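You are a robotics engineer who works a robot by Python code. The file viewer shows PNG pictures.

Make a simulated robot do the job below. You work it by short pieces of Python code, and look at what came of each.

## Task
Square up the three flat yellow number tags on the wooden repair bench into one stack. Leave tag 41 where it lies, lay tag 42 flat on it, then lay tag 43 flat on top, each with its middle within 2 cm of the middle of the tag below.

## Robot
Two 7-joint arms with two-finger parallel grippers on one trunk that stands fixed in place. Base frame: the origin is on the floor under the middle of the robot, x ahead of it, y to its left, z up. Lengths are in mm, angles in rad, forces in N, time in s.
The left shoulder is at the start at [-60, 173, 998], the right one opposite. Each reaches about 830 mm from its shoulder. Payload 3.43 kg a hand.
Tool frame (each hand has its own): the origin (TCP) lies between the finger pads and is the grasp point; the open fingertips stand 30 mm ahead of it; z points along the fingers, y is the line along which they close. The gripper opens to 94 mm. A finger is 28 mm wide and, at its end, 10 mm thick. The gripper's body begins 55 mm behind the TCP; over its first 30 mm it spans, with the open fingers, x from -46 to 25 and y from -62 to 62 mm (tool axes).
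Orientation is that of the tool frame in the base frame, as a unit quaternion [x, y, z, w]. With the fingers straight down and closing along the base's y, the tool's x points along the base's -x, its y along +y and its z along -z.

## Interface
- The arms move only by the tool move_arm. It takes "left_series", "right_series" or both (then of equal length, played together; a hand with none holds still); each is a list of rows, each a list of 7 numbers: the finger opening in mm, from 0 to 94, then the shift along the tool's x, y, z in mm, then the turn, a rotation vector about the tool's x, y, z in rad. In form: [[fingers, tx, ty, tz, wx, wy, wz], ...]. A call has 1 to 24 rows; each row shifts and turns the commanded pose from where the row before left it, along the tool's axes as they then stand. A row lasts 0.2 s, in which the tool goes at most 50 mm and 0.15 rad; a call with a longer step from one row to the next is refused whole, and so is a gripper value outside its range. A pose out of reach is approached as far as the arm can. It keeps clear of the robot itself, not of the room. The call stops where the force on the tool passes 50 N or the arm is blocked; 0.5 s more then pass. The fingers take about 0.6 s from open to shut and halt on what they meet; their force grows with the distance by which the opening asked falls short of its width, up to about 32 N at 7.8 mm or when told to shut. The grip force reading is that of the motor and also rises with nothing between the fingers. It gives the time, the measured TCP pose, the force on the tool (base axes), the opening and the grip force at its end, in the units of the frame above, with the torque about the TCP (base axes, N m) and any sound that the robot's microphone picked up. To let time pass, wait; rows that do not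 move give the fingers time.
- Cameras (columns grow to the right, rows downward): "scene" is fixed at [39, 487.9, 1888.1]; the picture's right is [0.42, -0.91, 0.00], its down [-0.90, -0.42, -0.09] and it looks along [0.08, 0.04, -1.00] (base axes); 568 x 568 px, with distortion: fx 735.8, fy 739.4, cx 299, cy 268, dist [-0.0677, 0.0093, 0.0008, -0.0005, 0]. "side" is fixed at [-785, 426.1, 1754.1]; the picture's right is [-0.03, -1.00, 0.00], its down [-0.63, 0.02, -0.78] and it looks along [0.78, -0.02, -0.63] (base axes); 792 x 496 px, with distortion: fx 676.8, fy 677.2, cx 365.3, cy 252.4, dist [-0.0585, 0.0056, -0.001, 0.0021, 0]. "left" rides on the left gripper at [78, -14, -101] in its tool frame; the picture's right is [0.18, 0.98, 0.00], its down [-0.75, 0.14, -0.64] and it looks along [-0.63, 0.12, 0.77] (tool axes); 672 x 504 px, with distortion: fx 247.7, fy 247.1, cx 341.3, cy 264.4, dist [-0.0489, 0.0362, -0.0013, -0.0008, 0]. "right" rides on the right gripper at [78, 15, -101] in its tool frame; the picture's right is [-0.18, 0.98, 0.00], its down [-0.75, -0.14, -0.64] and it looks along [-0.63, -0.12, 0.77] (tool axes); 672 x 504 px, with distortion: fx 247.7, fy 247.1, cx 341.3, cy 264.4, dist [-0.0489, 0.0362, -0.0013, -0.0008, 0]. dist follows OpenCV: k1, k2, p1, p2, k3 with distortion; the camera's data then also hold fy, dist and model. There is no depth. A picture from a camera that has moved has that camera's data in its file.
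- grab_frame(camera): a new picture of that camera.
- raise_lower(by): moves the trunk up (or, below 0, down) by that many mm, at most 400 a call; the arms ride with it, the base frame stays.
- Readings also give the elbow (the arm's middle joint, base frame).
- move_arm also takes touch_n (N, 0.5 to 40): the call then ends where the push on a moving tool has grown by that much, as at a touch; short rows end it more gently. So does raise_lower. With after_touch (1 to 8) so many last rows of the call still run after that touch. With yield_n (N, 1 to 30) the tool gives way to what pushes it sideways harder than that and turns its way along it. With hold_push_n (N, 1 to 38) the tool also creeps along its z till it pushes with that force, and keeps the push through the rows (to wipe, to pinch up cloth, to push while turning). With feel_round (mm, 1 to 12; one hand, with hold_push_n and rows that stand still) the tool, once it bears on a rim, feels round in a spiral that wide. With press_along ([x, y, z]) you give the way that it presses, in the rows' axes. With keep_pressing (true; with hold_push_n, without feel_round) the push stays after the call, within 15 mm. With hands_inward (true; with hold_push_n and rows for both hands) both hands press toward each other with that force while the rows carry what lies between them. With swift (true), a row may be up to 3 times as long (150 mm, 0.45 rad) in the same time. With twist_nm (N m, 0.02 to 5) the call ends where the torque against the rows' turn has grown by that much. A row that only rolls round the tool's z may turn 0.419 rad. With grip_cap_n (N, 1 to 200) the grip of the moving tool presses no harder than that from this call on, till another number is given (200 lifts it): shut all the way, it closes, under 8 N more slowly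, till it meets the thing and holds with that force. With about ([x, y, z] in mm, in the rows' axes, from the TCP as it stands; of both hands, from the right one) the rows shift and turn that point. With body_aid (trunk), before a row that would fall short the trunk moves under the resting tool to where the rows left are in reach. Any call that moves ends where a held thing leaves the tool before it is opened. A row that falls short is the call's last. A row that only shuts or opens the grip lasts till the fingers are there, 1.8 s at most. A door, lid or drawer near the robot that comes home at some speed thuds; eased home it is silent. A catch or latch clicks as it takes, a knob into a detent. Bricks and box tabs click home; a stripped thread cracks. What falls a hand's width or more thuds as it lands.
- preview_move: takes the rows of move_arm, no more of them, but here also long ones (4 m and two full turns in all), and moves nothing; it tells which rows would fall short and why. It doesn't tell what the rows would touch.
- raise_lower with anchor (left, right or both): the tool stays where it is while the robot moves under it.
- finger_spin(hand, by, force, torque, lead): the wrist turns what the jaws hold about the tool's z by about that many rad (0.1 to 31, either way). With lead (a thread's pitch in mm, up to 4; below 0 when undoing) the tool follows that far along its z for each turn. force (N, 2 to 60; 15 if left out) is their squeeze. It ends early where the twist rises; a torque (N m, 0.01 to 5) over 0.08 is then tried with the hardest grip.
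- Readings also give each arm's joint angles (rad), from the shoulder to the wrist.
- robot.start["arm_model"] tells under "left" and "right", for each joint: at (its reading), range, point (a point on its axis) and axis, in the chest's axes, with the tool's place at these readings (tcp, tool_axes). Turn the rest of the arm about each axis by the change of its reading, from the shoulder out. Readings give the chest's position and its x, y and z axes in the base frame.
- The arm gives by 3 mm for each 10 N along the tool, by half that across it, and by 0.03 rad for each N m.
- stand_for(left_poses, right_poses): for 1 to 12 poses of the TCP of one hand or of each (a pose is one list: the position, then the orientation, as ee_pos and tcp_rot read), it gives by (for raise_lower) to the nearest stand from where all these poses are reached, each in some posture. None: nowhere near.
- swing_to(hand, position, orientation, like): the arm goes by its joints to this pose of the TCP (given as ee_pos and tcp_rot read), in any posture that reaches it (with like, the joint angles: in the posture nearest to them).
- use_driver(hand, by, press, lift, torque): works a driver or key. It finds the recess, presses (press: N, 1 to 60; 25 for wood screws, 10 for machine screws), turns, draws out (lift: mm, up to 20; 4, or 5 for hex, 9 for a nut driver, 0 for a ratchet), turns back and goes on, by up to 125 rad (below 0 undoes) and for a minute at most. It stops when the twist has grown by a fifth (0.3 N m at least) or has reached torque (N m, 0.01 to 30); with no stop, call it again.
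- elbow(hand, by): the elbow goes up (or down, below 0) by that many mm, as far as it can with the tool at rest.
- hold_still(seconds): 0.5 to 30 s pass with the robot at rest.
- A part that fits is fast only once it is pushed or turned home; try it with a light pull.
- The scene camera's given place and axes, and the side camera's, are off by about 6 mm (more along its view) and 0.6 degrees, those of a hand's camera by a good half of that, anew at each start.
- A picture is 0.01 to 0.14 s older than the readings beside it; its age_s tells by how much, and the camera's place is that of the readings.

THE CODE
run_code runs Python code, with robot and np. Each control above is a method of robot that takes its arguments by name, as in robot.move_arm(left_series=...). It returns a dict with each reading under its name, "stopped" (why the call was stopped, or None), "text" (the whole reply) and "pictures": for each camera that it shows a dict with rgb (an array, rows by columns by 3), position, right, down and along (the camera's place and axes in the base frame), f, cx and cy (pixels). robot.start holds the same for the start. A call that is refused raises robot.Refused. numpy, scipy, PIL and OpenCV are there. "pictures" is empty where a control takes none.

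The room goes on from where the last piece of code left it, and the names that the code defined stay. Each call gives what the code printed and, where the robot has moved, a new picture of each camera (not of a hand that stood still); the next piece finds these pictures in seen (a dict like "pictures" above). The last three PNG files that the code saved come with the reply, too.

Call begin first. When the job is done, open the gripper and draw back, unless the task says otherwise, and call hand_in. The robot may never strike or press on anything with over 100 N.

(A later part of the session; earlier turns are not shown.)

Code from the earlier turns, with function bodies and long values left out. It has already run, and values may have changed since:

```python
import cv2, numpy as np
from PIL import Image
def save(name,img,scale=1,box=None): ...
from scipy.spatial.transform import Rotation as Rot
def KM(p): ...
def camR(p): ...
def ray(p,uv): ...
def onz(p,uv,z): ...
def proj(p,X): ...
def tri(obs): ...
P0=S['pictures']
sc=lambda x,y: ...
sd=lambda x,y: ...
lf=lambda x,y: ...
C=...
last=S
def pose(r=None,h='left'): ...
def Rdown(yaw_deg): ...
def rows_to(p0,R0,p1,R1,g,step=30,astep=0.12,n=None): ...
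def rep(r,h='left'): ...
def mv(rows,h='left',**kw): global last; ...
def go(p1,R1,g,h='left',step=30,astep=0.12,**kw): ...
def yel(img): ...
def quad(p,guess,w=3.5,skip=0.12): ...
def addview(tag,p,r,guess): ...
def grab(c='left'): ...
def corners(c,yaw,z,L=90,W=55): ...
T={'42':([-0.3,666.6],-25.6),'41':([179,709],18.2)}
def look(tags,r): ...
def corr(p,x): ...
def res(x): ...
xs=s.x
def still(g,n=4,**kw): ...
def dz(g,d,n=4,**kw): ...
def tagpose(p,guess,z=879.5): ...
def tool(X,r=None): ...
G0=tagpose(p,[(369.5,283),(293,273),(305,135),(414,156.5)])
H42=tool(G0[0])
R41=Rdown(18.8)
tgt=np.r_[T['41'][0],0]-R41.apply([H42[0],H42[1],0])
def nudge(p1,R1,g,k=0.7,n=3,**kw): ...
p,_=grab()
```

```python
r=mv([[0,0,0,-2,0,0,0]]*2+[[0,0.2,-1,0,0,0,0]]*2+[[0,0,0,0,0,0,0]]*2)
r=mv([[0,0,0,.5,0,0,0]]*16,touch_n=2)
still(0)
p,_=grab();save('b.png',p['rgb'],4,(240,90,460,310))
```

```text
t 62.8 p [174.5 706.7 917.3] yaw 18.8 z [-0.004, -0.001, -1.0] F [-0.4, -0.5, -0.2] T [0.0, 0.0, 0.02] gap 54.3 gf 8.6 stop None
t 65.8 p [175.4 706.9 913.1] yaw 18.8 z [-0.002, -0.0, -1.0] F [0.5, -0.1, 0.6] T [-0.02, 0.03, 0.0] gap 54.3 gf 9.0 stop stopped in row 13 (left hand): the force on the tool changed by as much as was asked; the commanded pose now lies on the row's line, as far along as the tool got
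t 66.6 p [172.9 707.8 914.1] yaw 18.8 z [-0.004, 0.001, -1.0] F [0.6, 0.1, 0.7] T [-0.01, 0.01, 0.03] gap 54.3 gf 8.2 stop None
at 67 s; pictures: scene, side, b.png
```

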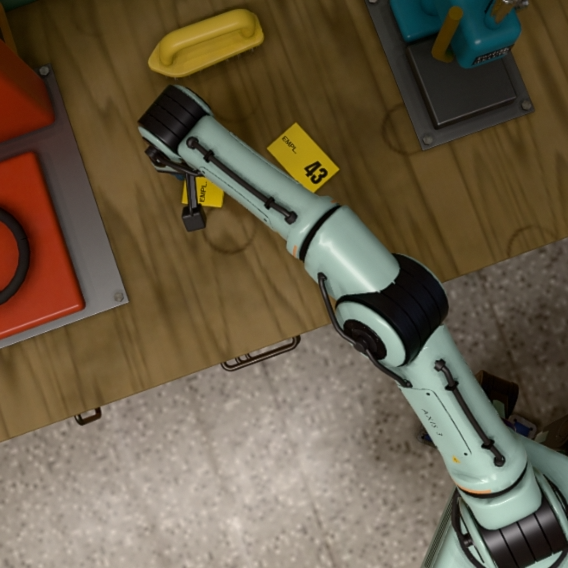

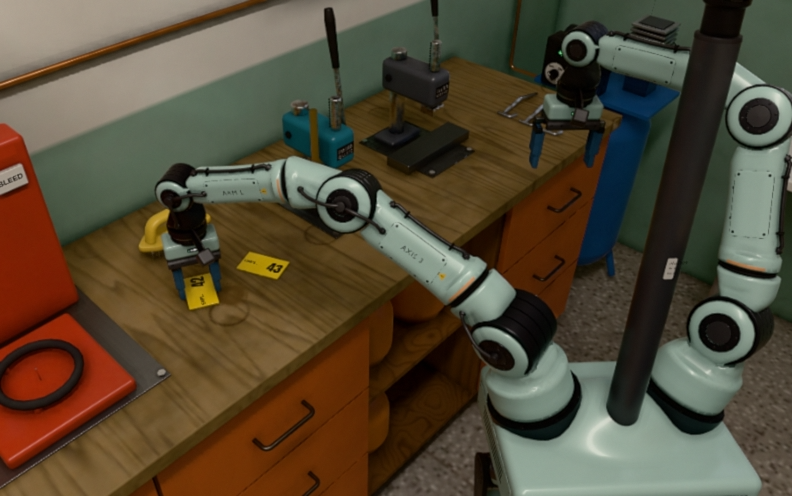

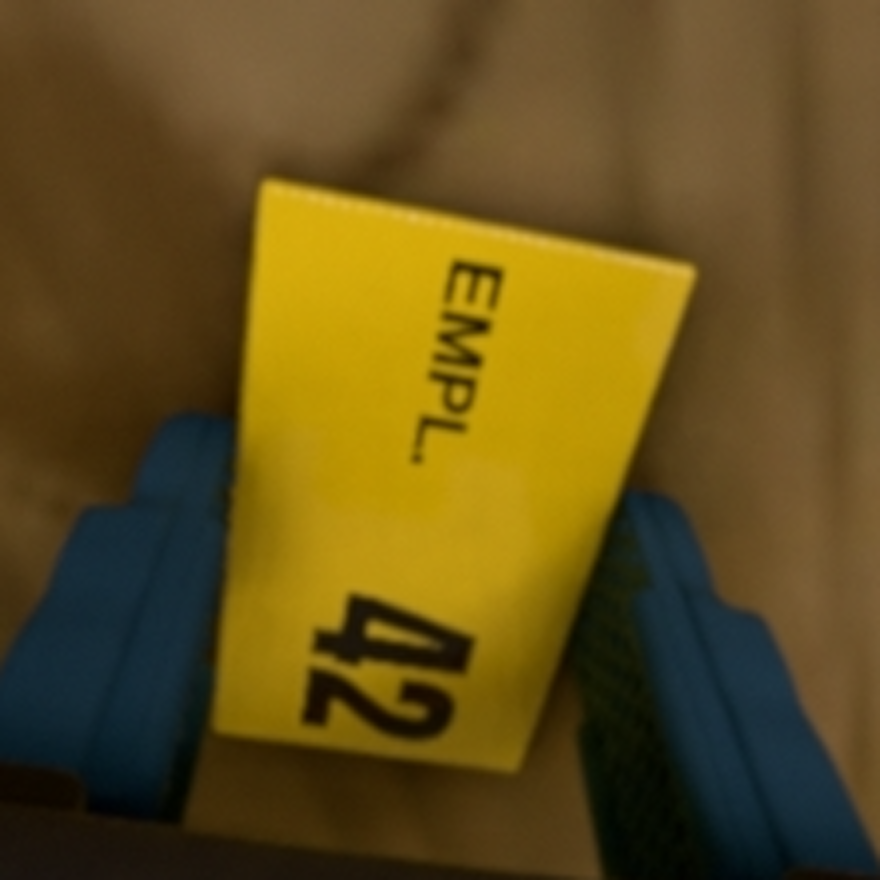

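```python
mv([[58,0,0,0,0,0,0]]*2+[[64,0,0,0,0,0,0]]*2+[[74,0,0,0,0,0,0]]*2)
mv([[74,0,0,-5,0,0,0]]*2+[[74,0,0,-12,0,0,0]]*3)
p,_=grab();save('a.png',p['rgb'],4,(240,70,460,290))
r=go([T['43'][0][0],T['43'][0][1],955],Rdown(67.1),74,step=15,astep=.08)
r=go([T['43'][0][0],T['43'][0][1],926],Rdown(67.1),74,step=6)
p,_=grab();save('b.png',p['rgb'],1.5)
c,y,l,q=tagpose(p,proj(corr(p,xs),corners(*T['43'],879.5)));print(c,y,l,tool(c))
```

```text
t 68.2 p [173.  707.8 914.1] yaw 18.8 z [-0.004, 0.001, -1.0] F [0.2, 0.2, -0.6] T [0.01, -0.03, -0.01] gap 74.9 gf 0.0 stop None
t 69.7 p [175.8 706.5 956.9] yaw 18.8 z [-0.004, -0.001, -1.0] F [-0.1, 0.0, -0.2] T [-0.01, -0.02, 0.0] gap 74.9 gf 0.1 stop None
t 72.4 p [248.1 593.2 955.8] yaw 67.3 z [0.001, 0.003, -1.0] F [0.5, 0.7, -0.4] T [0.02, 0.0, -0.01] gap 74.9 gf 0.0 stop None
t 73.8 p [246.1 595.3 926.4] yaw 67.3 z [0.003, 0.002, -1.0] F [0.3, -0.4, -0.5] T [-0.01, -0.02, 0.01] gap 74.9 gf 0.0 stop None
[250.3 593.5 879.5] 66.88380163893689 [55.4 90.9 55.1 90.5] [ 0.2 -4.5 46.9]
at 74 s; pictures: scene, left, side, a.png, b.png
```

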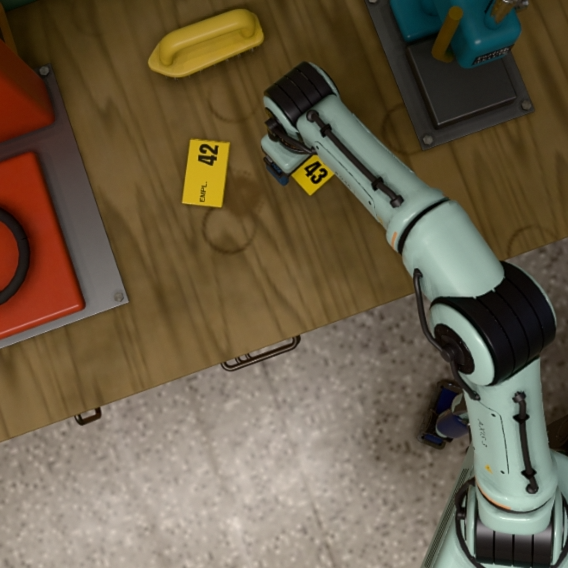

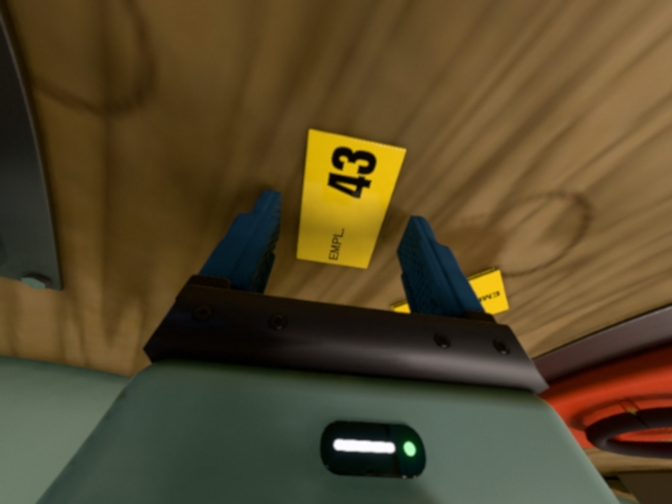

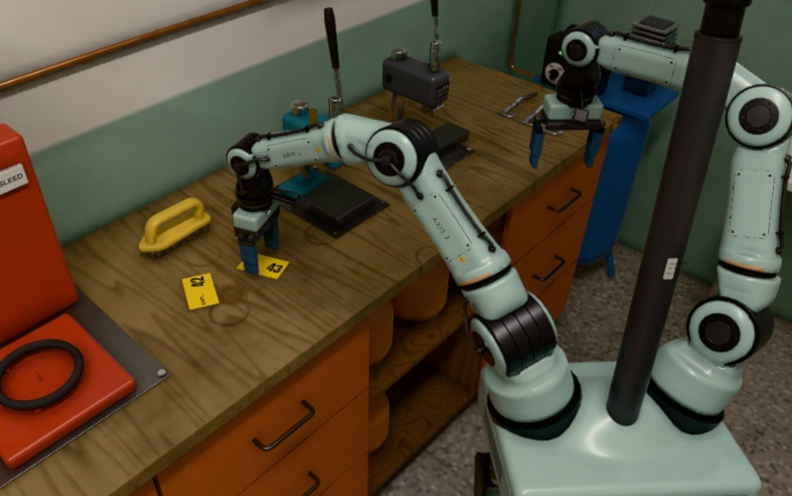

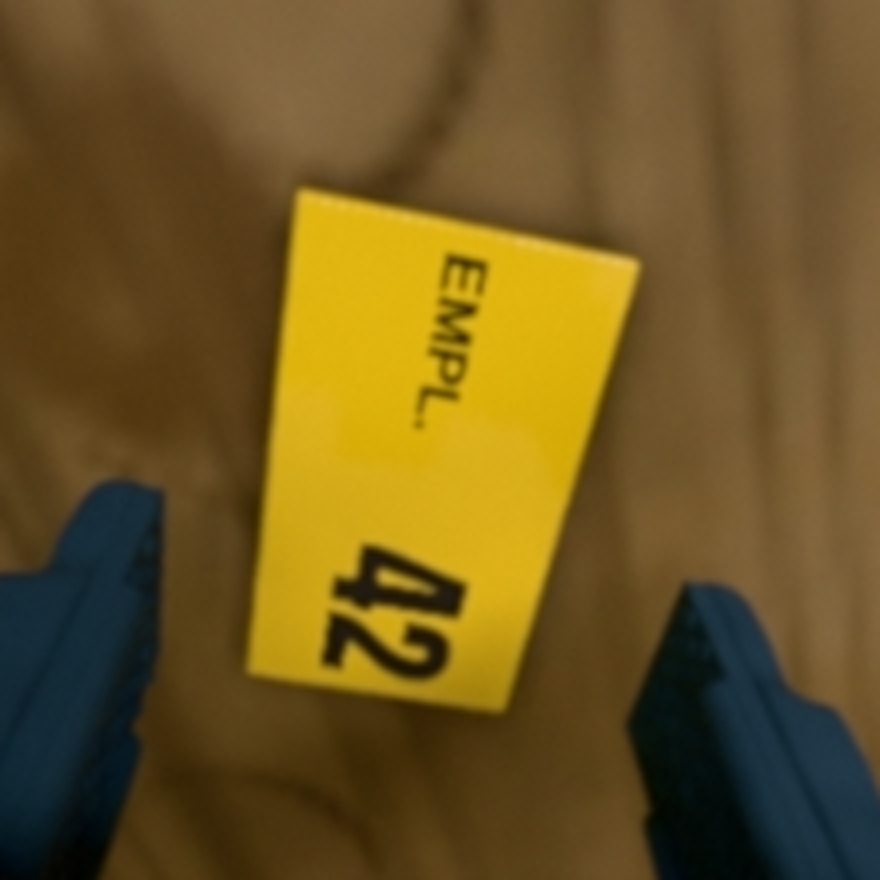

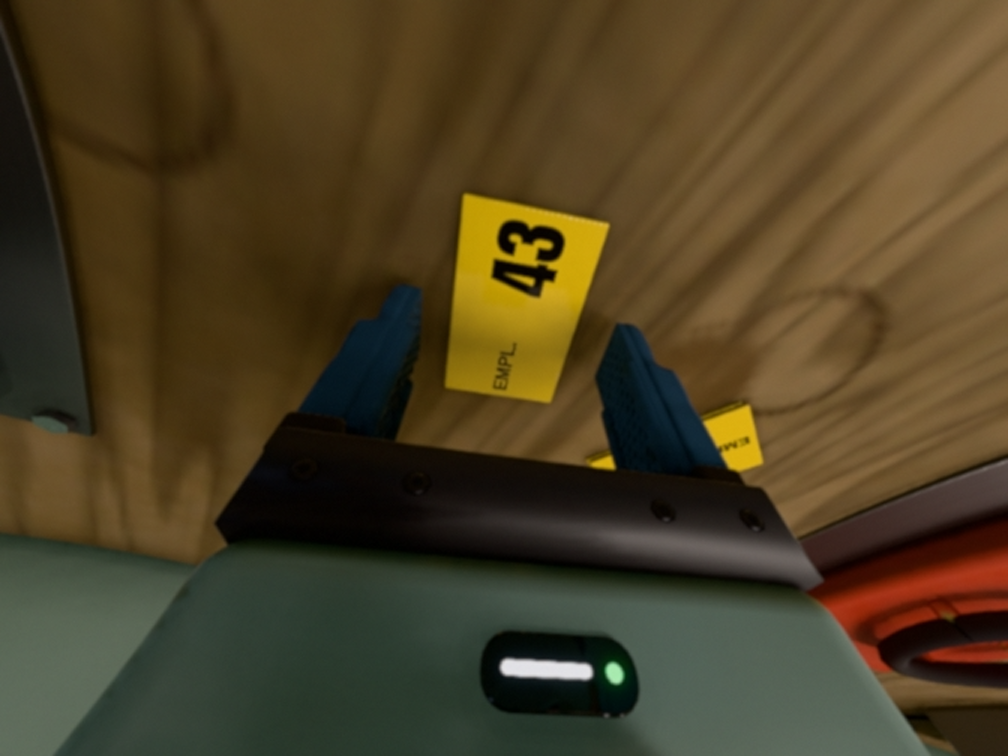

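```python
mv([[74,0,-1.3,2,0,0,0]]*2+[[74,0,0,2,0,0,0]])
r=mv([[74,0,0,.8,0,0,0]]*20,touch_n=2.5)
still(74)
p,_=grab();save('a.png',p['rgb'],4,(240,90,460,310))
c,y,l,q=tagpose(p,proj(corr(p,xs),corners(c,y,879.5)));print(c,y,l,tool(c))
```

```text
t 74.8 p [249.3 594.7 920.4] yaw 67.3 z [0.001, 0.003, -1.0] F [0.3, -0.6, -0.6] T [-0.03, -0.01, 0.03] gap 74.9 gf 0.0 stop None
t 78.6 p [250.2 594.2 910.1] yaw 67.3 z [0.001, 0.003, -1.0] F [0.7, 0.4, 1.1] T [0.01, 0.04, -0.02] gap 74.9 gf 0.0 stop stopped in row 16 (left hand): the force on the tool changed by as much as was asked; the commanded pose now lies on the row's line, as far along as the tool got
t 79.4 p [249.4 595.  910.9] yaw 67.3 z [0.001, 0.003, -1.0] F [-0.2, 1.0, 0.5] T [0.02, 0.01, 0.0] gap 74.9 gf 0.0 stop None
[249.2 592.4 879.5] 67.00082695352855 [55.3 90.5 55.1 89.5] [ 2.5 -0.8 31.4]
at 79 s; pictures: scene, left, side, a.png
```

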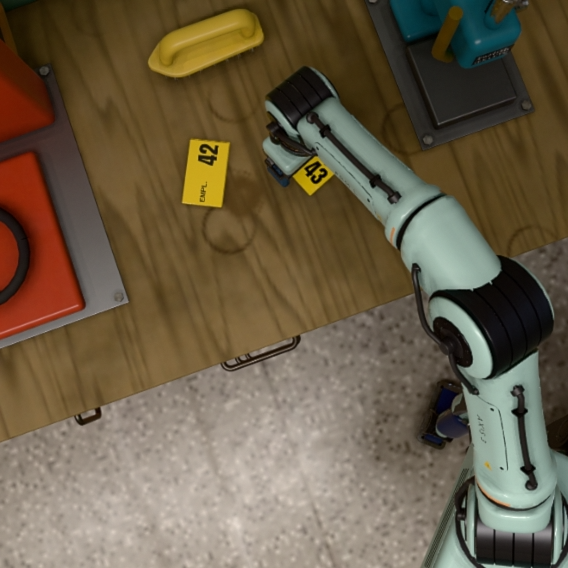

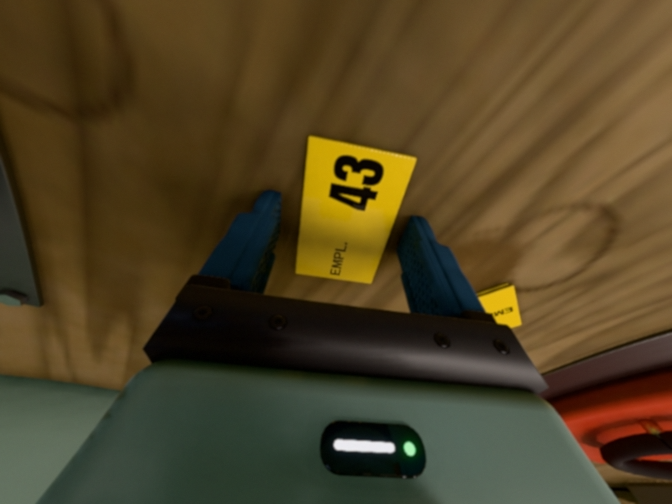

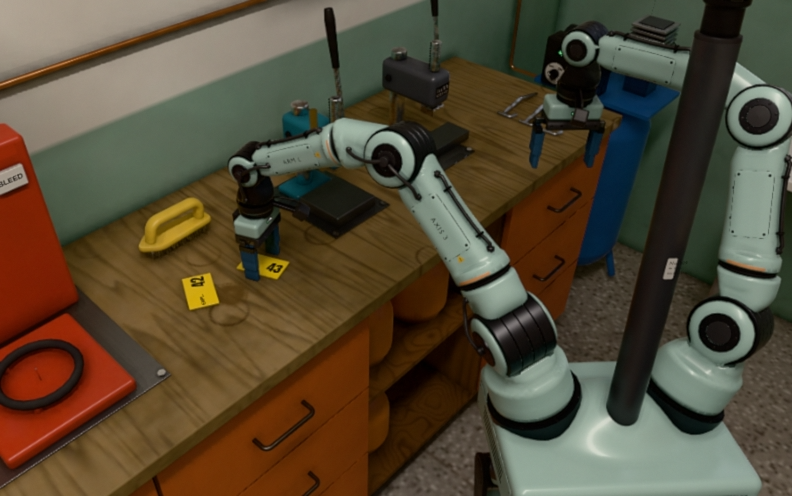

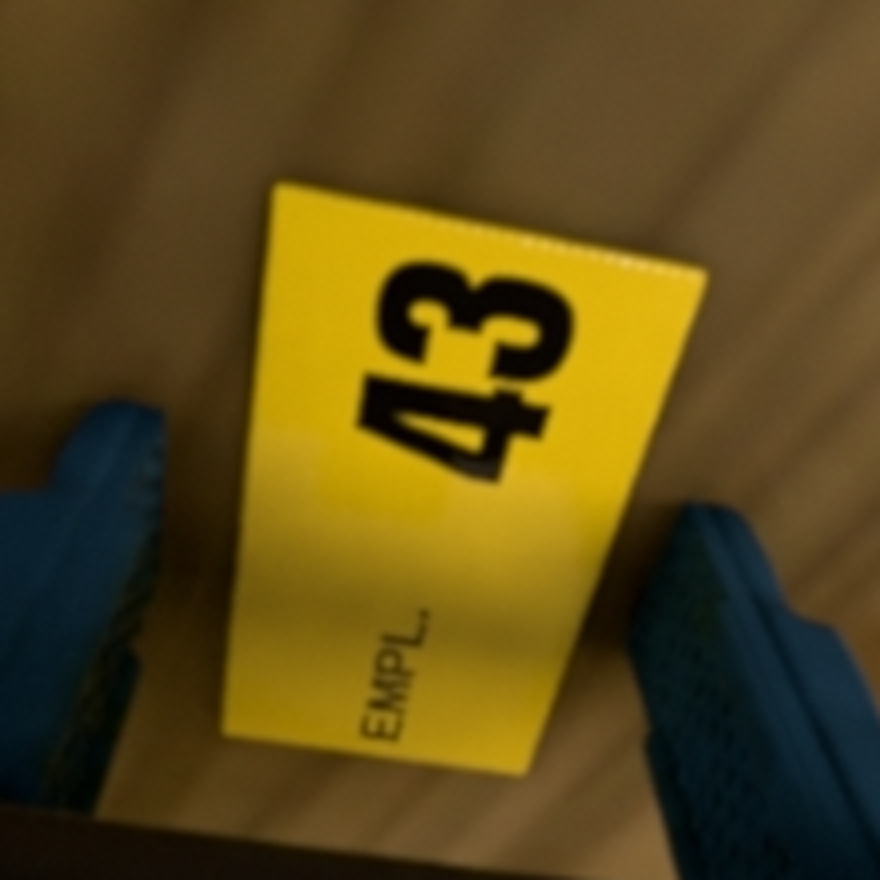

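```python
mv([[62,0,0,0,0,0,0]]*3,grip_cap_n=10)
mv([[0,0,0,0,0,0,0]]*5,grip_cap_n=10)
p,_=grab();G1=tagpose(p,G0[3]);print(G1,tool(G1[0]))
if 50<last['left_finger_gap']<57:
    mv([[0,0,0,-2,0,0,0]]*4+[[0,0,0,-6,0,0,0]]*5)
    p,_=grab();save('b.png',p['rgb'],4,(240,90,460,310));print(quad(p,G0[3]))
    p0,R0=pose()
    rows=rows_to(p0,R0,[178,707,950],Rdown(100),0,n=2)+rows_to(np.array([178,707,950.]),Rdown(100),[178,707,950],Rdown(198.6),0,n=4)+[[0,0,0,32,0,0,0]]
    print(robot.preview_move(left_series=rows)['text'])
```

```text
t 80.8 p [250.8 594.3 909.6] yaw 67.0 z [0.005, -0.004, -1.0] F [0.8, 0.2, 1.6] T [0.02, 0.02, -0.02] gap 61.9 gf 0.1 stop None
t 82.6 p [250.4 594.4 909.5] yaw 67.0 z [-0.001, -0.003, -1.0] F [0.3, -0.5, -0.3] T [0.01, 0.0, -0.02] gap 54.5 gf 9.0 stop None
(array([251.2, 592.1, 879.5]), np.float64(66.86308679043363), array([55. , 91. , 55.4, 91. ]), array([[368.9, 282.7],
       [293.6, 272.3],
       [305.2, 133. ],
       [414.6, 156. ]])) [ 1.8 -1.6 30. ]
t 84.9 p [250.3 594.1 948.4] yaw 67.0 z [0.0, 0.0, -1.0] F [0.1, 0.6, -0.9] T [0.02, -0.02, 0.02] gap 54.5 gf 8.9 stop None
[[368.8 282.6]
 [293.2 272.1]
 [305.1 132.6]
 [414.7 155.6]]
every row is in reach
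at 85 s; pictures: scene, left, side, b.png
```

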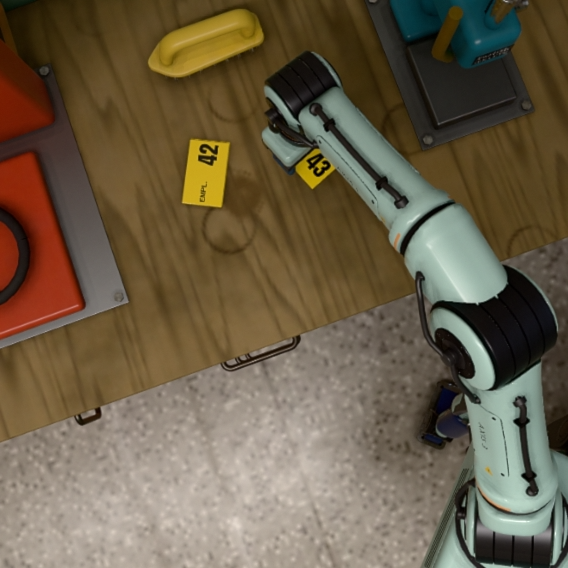

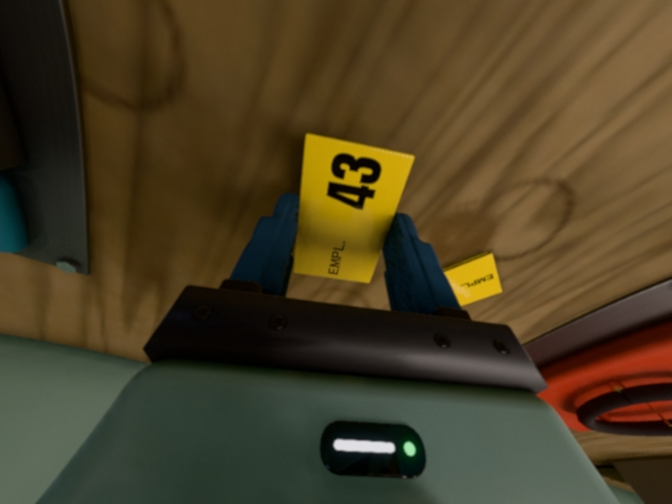

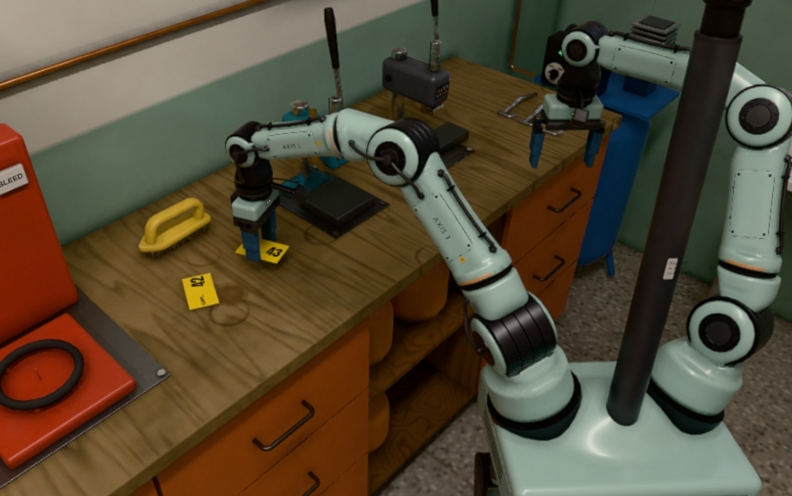

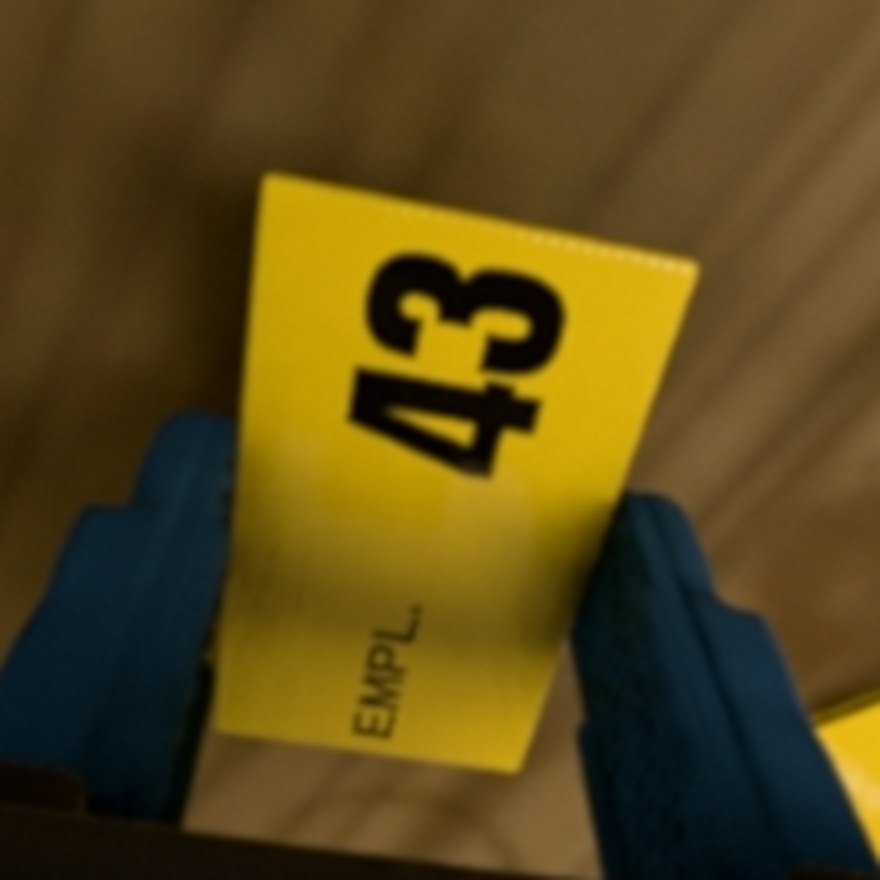

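```python
r=go([176,707,955],Rdown(100),0,step=12,astep=.07)
r=go([175,707,955],Rdown(198.7),0,step=12,astep=.08)
r=go([175,707,930],Rdown(198.7),0,step=5)
p,_=grab();save('b.png',p['rgb'],4,(240,90,460,310))
```

```text
t 87.9 p [176.4 706.9 954.1] yaw 100.1 z [0.007, -0.004, -1.0] F [0.2, 0.1, 0.8] T [0.01, 0.04, 0.03] gap 54.5 gf 9.0 stop None
t 92.8 p [175.  706.7 956. ] yaw -161.2 z [-0.0, 0.002, -1.0] F [0.2, 0.1, -0.5] T [0.02, 0.04, 0.02] gap 54.5 gf 8.9 stop None
t 94.5 p [172.8 707.2 929. ] yaw -161.4 z [-0.0, 0.002, -1.0] F [-0.5, 0.1, -0.3] T [0.01, 0.02, 0.0] gap 54.5 gf 9.4 stop None
at 94 s; pictures: scene, left, side, b.png
```

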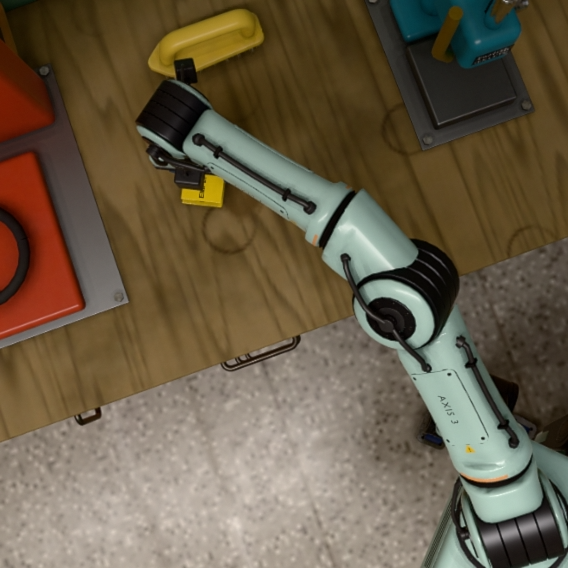

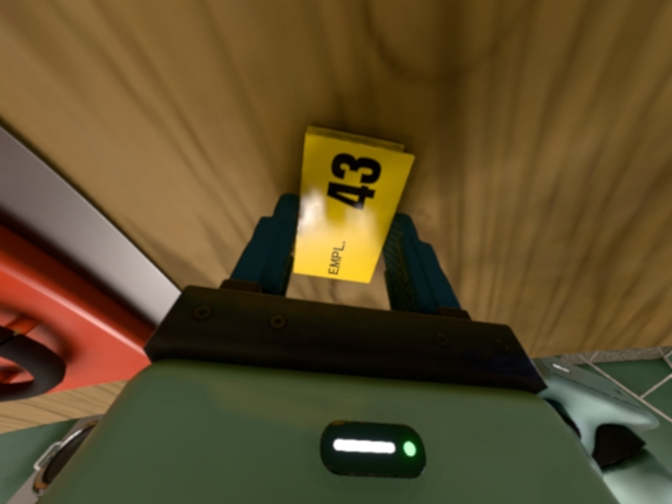

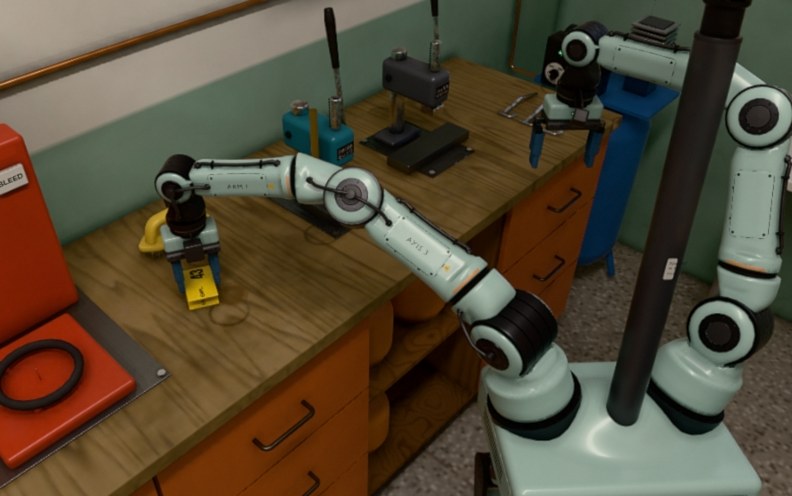

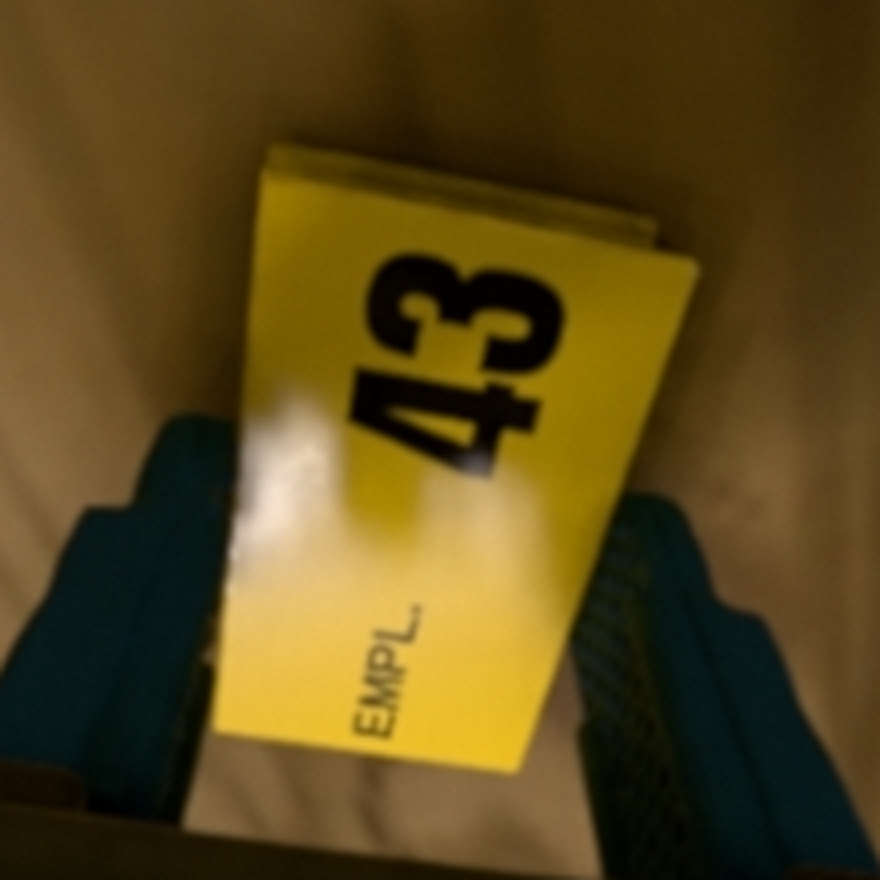

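```python
cr=lambda x,y:(240+(x+.5)/4-.5,90+(y+.5)/4-.5)
pc=corr(p,xs)
A=onz(pc,[cr(272,143),cr(659,218)],879.5);B=onz(pc,[cr(263,170),cr(700,261)],879.5+19)
print(A,B,np.linalg.norm(A[0]-A[1]),np.linalg.norm(B[0]-B[1]))
d=pose()[1].inv().apply((A-B).mean(0));print(d)
d=np.clip(d,-4,4)
mv([[0,d[0]/3,d[1]/3,2.3,0,0,0]]*3+[[0,0,0,0,0,0,0]]*2)
p,_=grab();save('b.png',p['rgb'],4,(240,90,460,310))
```

```text
[[209.7 748.3 879.5]
 [227.6 696.6 879.5]] [[210.6 747.7 898.5]
 [227.9 695.  898.5]] 54.7429047506779 55.43969703675686
[-0.3 -1.2 19. ]
t 95.5 p [172.9 708.5 921.8] yaw -161.4 z [-0.0, 0.002, -1.0] F [0.4, -0.2, -0.1] T [-0.02, 0.0, -0.01] gap 54.5 gf 9.7 stop None
at 96 s; pictures: scene, left, side, b.png
```

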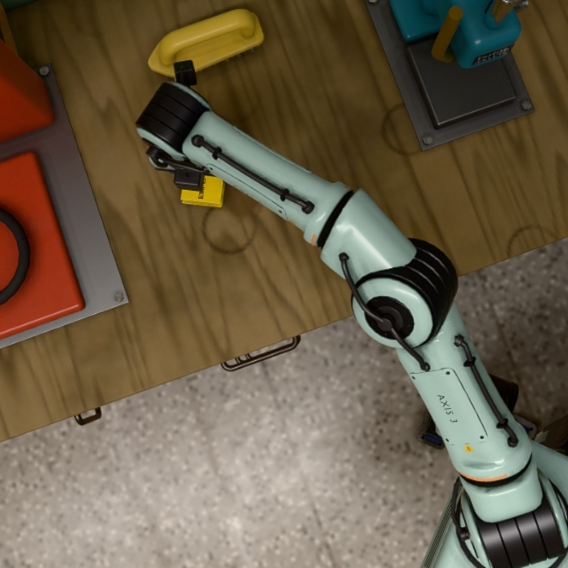

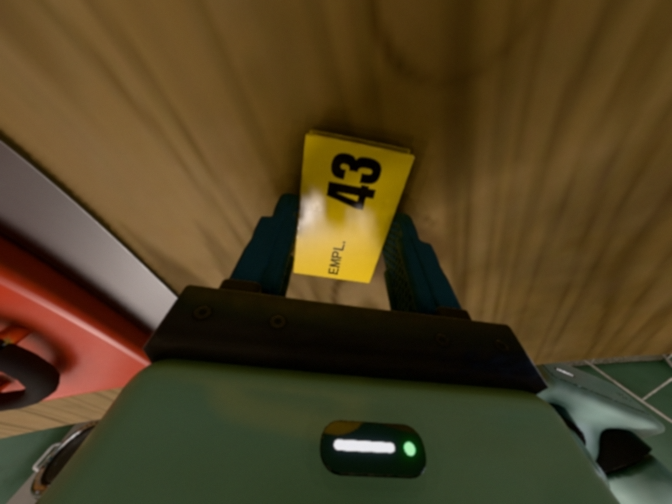

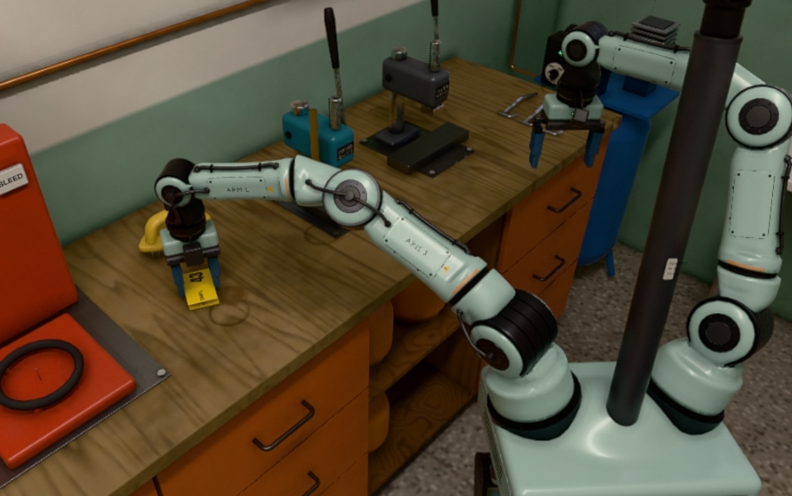

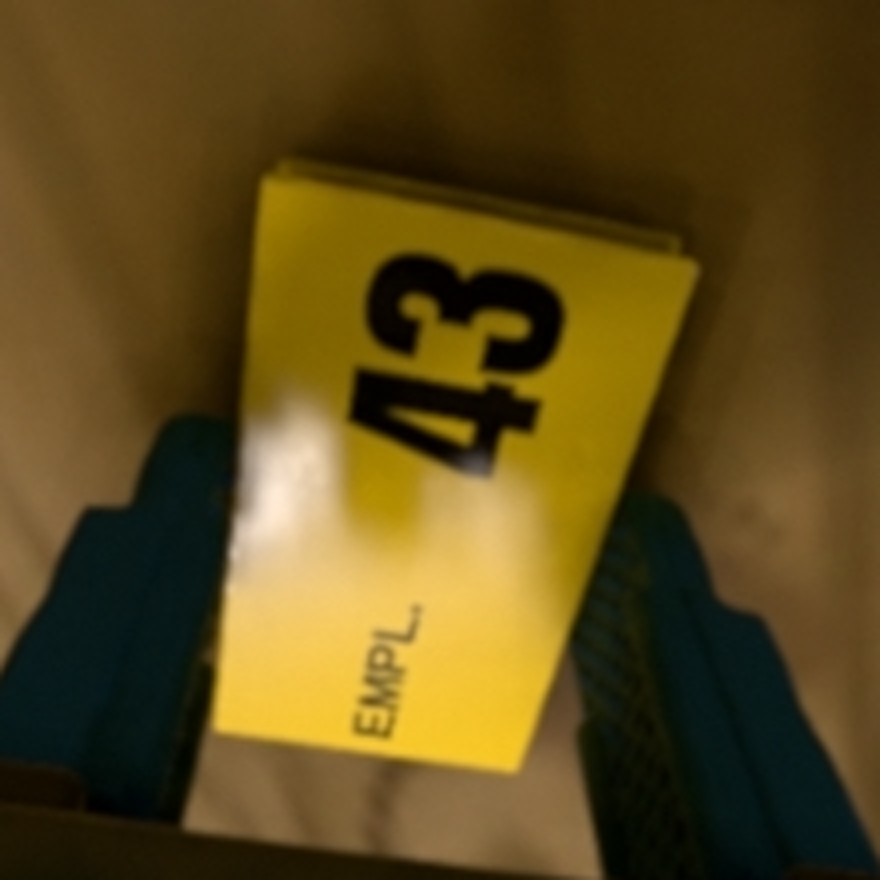

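```python
r=mv([[0,0,0.05,.5,0,0,0]]*6+[[0,0,0,.5,0,0,0]]*12,touch_n=2)
still(0)
p,_=grab();save('b.png',p['rgb'],4,(240,90,460,310))
```

```text
t 99.4 p [173.2 708.3 915.7] yaw -161.4 z [-0.0, 0.002, -1.0] F [-0.2, 0.7, 0.3] T [-0.02, -0.06, -0.03] gap 54.5 gf 10.1 stop stopped in row 17 (left hand): the force on the tool changed by as much as was asked; the commanded pose now lies on the row's line, as far along as the tool got
t 100.3 p [173.2 708.3 915.8] yaw -161.4 z [-0.0, 0.002, -1.0] F [0.9, -0.5, 0.0] T [-0.01, 0.01, 0.02] gap 54.5 gf 8.3 stop None
at 100 s; pictures: scene, left, side, b.png
```

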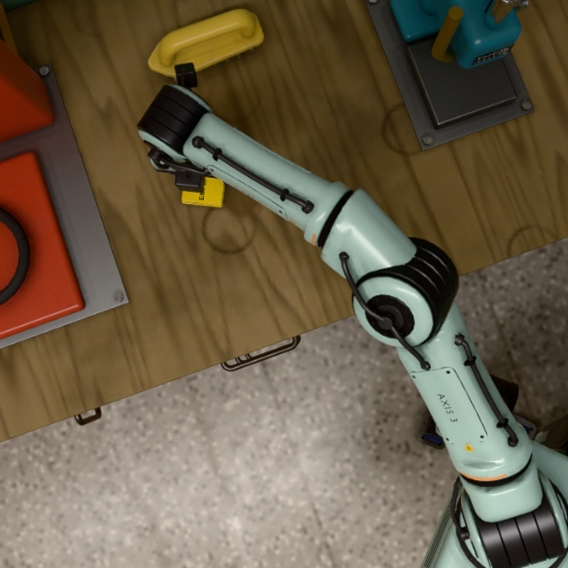

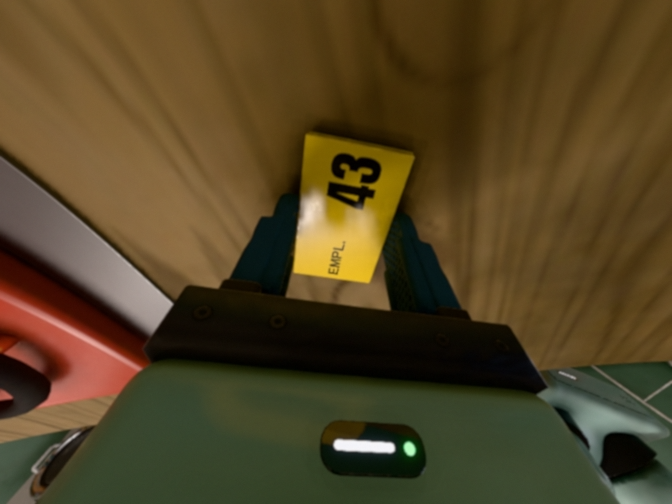

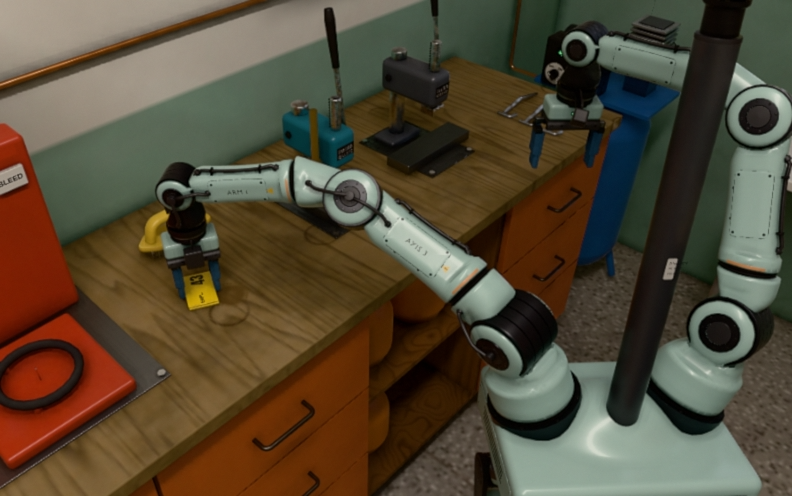

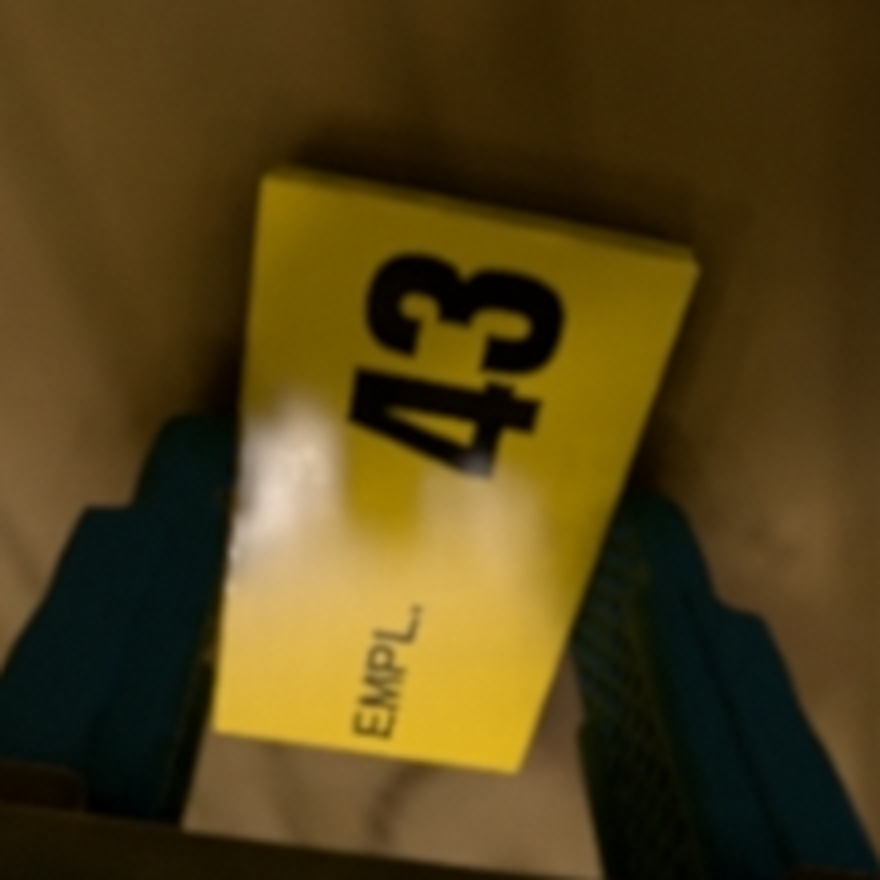

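```python
mv([[58,0,0,0,0,0,0]]*2+[[64,0,0,0,0,0,0]]*2+[[76,0,0,0,0,0,0]]*2)
mv([[76,0,0,-5,0,0,0]]*2+[[76,0,0,-15,0,0,0]]*4)
r=go([190,610,985],Rdown(108),94)
r=go([195,600,945],Rdown(108),94,step=15)
p,_=grab();save('a.png',p['rgb'],6,(260,190,440,310))
r=go([195,600,1040],Rdown(108),94)
r=go([57,526,1087],Rdown(0),94,grip_cap_n=200)
robot.hold_still(seconds=2)
ps,_=grab('scene');pd,_=grab('side')
q0=quad(P0['scene'],[t[0] for t in C['41']]);q1=quad(ps,q0)
print('41 at start',onz(P0['scene'],q0,883.5).mean(0),'top of stack',onz(ps,q1,890.5).mean(0))
print(onz(P0['scene'],q0,883.5),onz(ps,q1,890.5))
Image.fromarray(np.hstack([cv2.resize(x[120:225,160:255],None,fx=6,fy=6,interpolation=cv2.INTER_CUBIC) for x in (P0['scene']['rgb'],ps['rgb'])])).save('b.png')
Image.fromarray(np.hstack([cv2.resize(x[260:325,170:235],None,fx=9,fy=9,interpolation=cv2.INTER_CUBIC) for x in (P0['side']['rgb'],pd['rgb'])])).save('c.png')
```

```text
t 102.1 p [173.3 708.2 915.7] yaw -161.4 z [-0.0, 0.002, -1.0] F [0.5, -0.4, 0.8] T [-0.01, 0.01, -0.01] gap 76.5 gf 0.1 stop None
t 103.8 p [173.9 706.9 986.2] yaw -161.4 z [-0.0, 0.002, -1.0] F [0.3, -0.1, 0.1] T [0.03, 0.02, -0.02] gap 76.5 gf 0.1 stop None
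t 107.2 p [189.7 609.9 985.3] yaw 108.1 z [0.0, 0.0, -1.0] F [-0.7, -0.6, 0.3] T [0.02, 0.0, -0.02] gap 94.1 gf 0.1 stop None
t 108.4 p [194.6 602.1 946.6] yaw 107.7 z [-0.001, -0.002, -1.0] F [-0.1, 0.1, -0.1] T [0.01, 0.02, 0.0] gap 94.1 gf 0.0 stop None
t 110.1 p [ 194.2  601.2 1038.5] yaw 108.1 z [0.0, 0.0, -1.0] F [0.0, -0.3, 0.5] T [-0.02, 0.0, 0.01] gap 94.1 gf 0.1 stop None
t 113.8 p [  57.6  525.1 1086.3] yaw 0.0 z [0.0, 0.0, -1.0] F [0.6, 0.8, 0.5] T [0.0, -0.05, 0.02] gap 94.1 gf 0.1 stop None
41 at start [184.6 697.6 883.5] top of stack [184.  694.6 890.5]
[[218.9 737.9 883.5]
 [236.2 686.1 883.5]
 [150.3 657.  883.5]
 [133.1 709.6 883.5]] [[219.  736.5 890.5]
 [237.  682.3 890.5]
 [149.2 652.5 890.5]
 [130.8 707.3 890.5]]
at 116 s; pictures: scene, left, side, a.png, b.png, c.png
```

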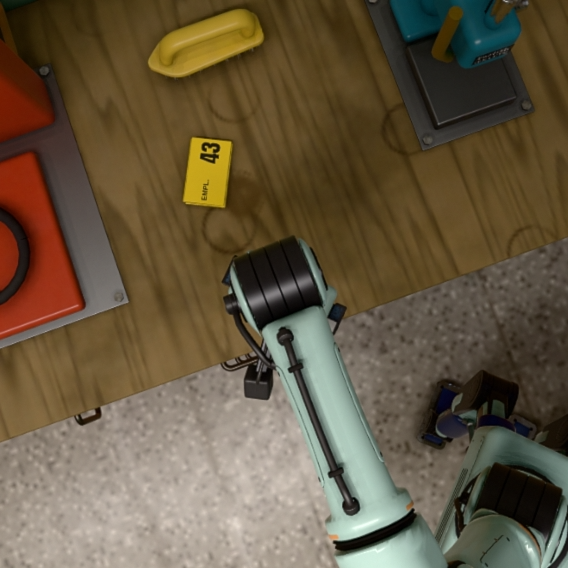

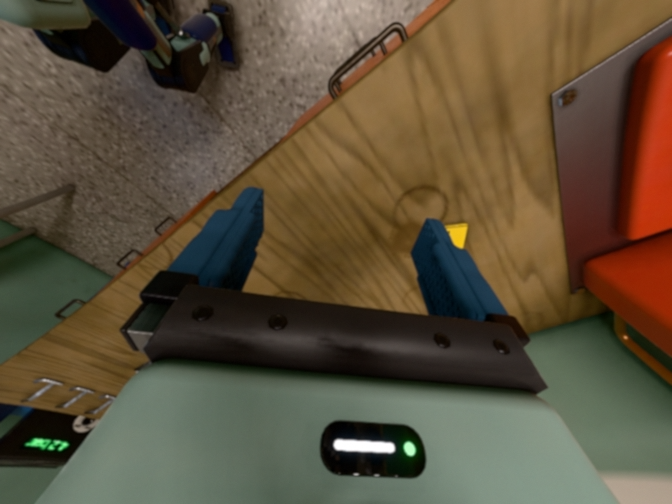

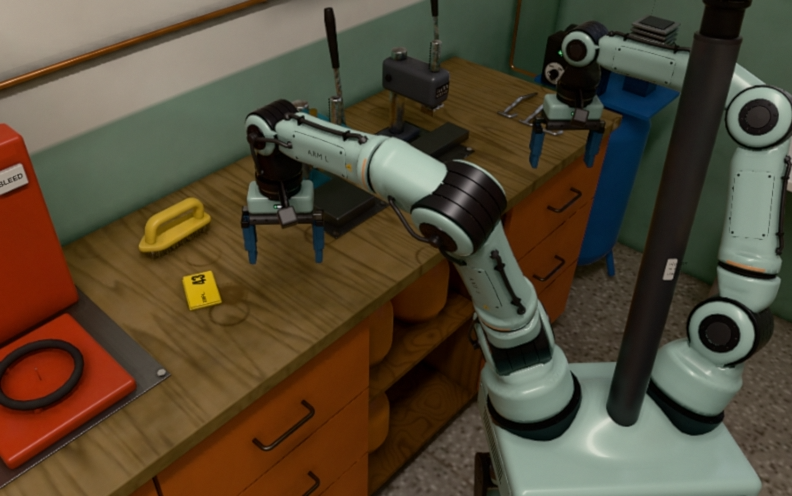

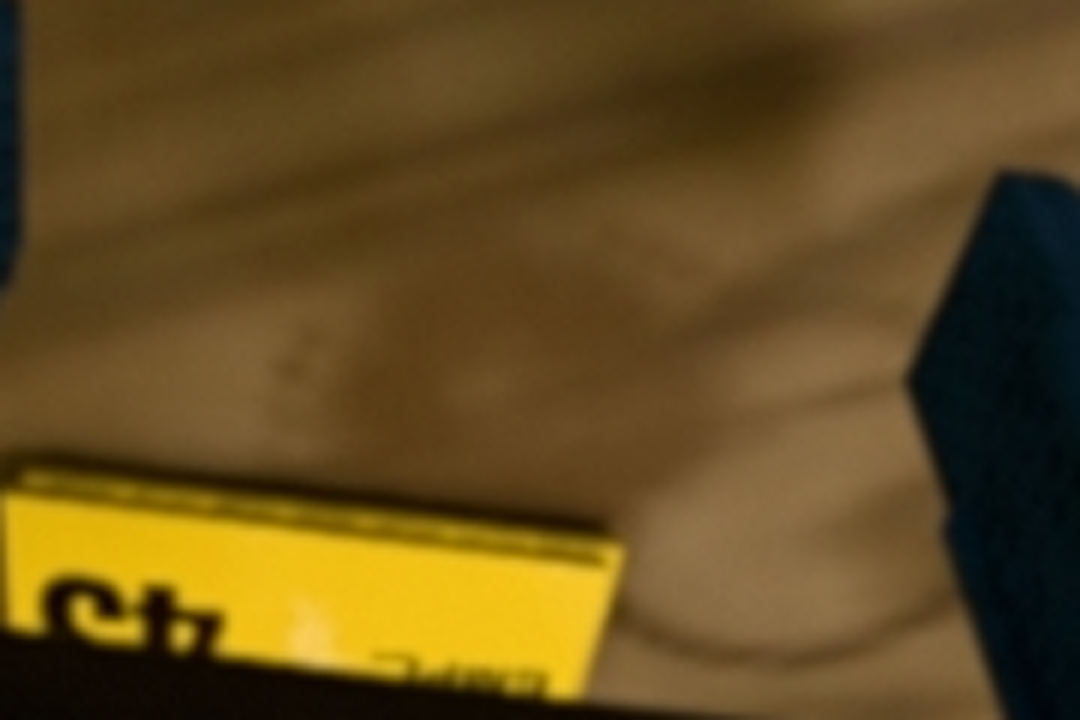

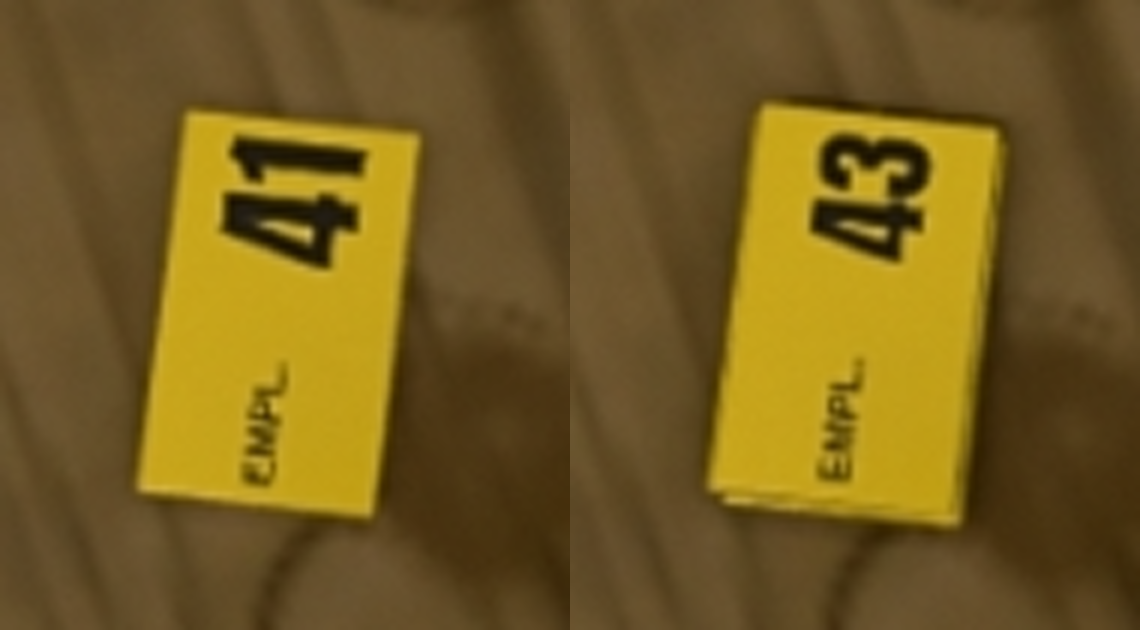

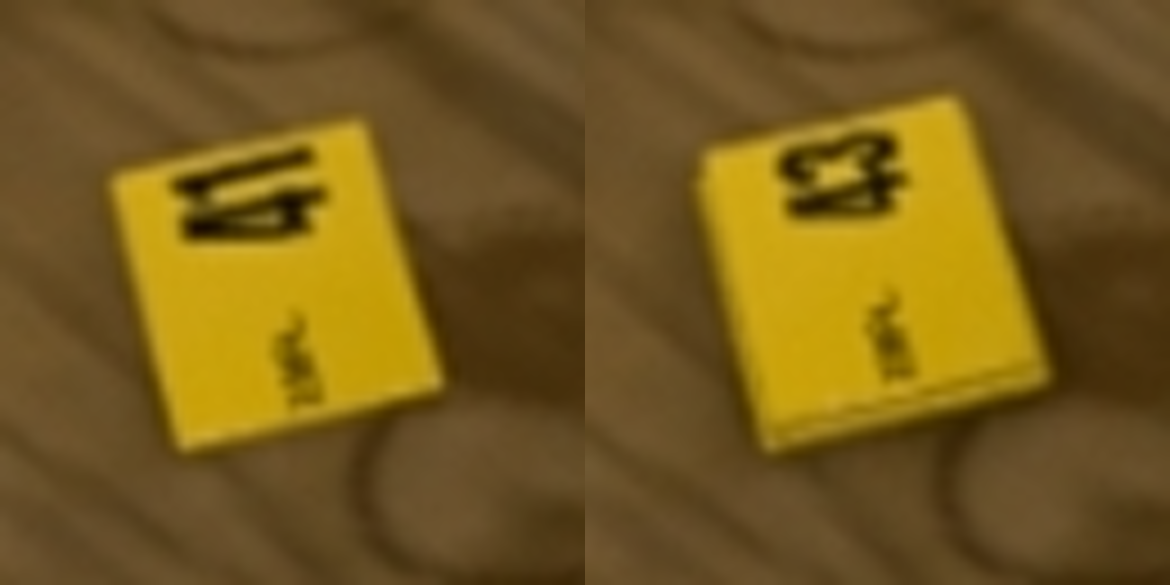

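Request:
hand_in()

```text
Handed in.
```

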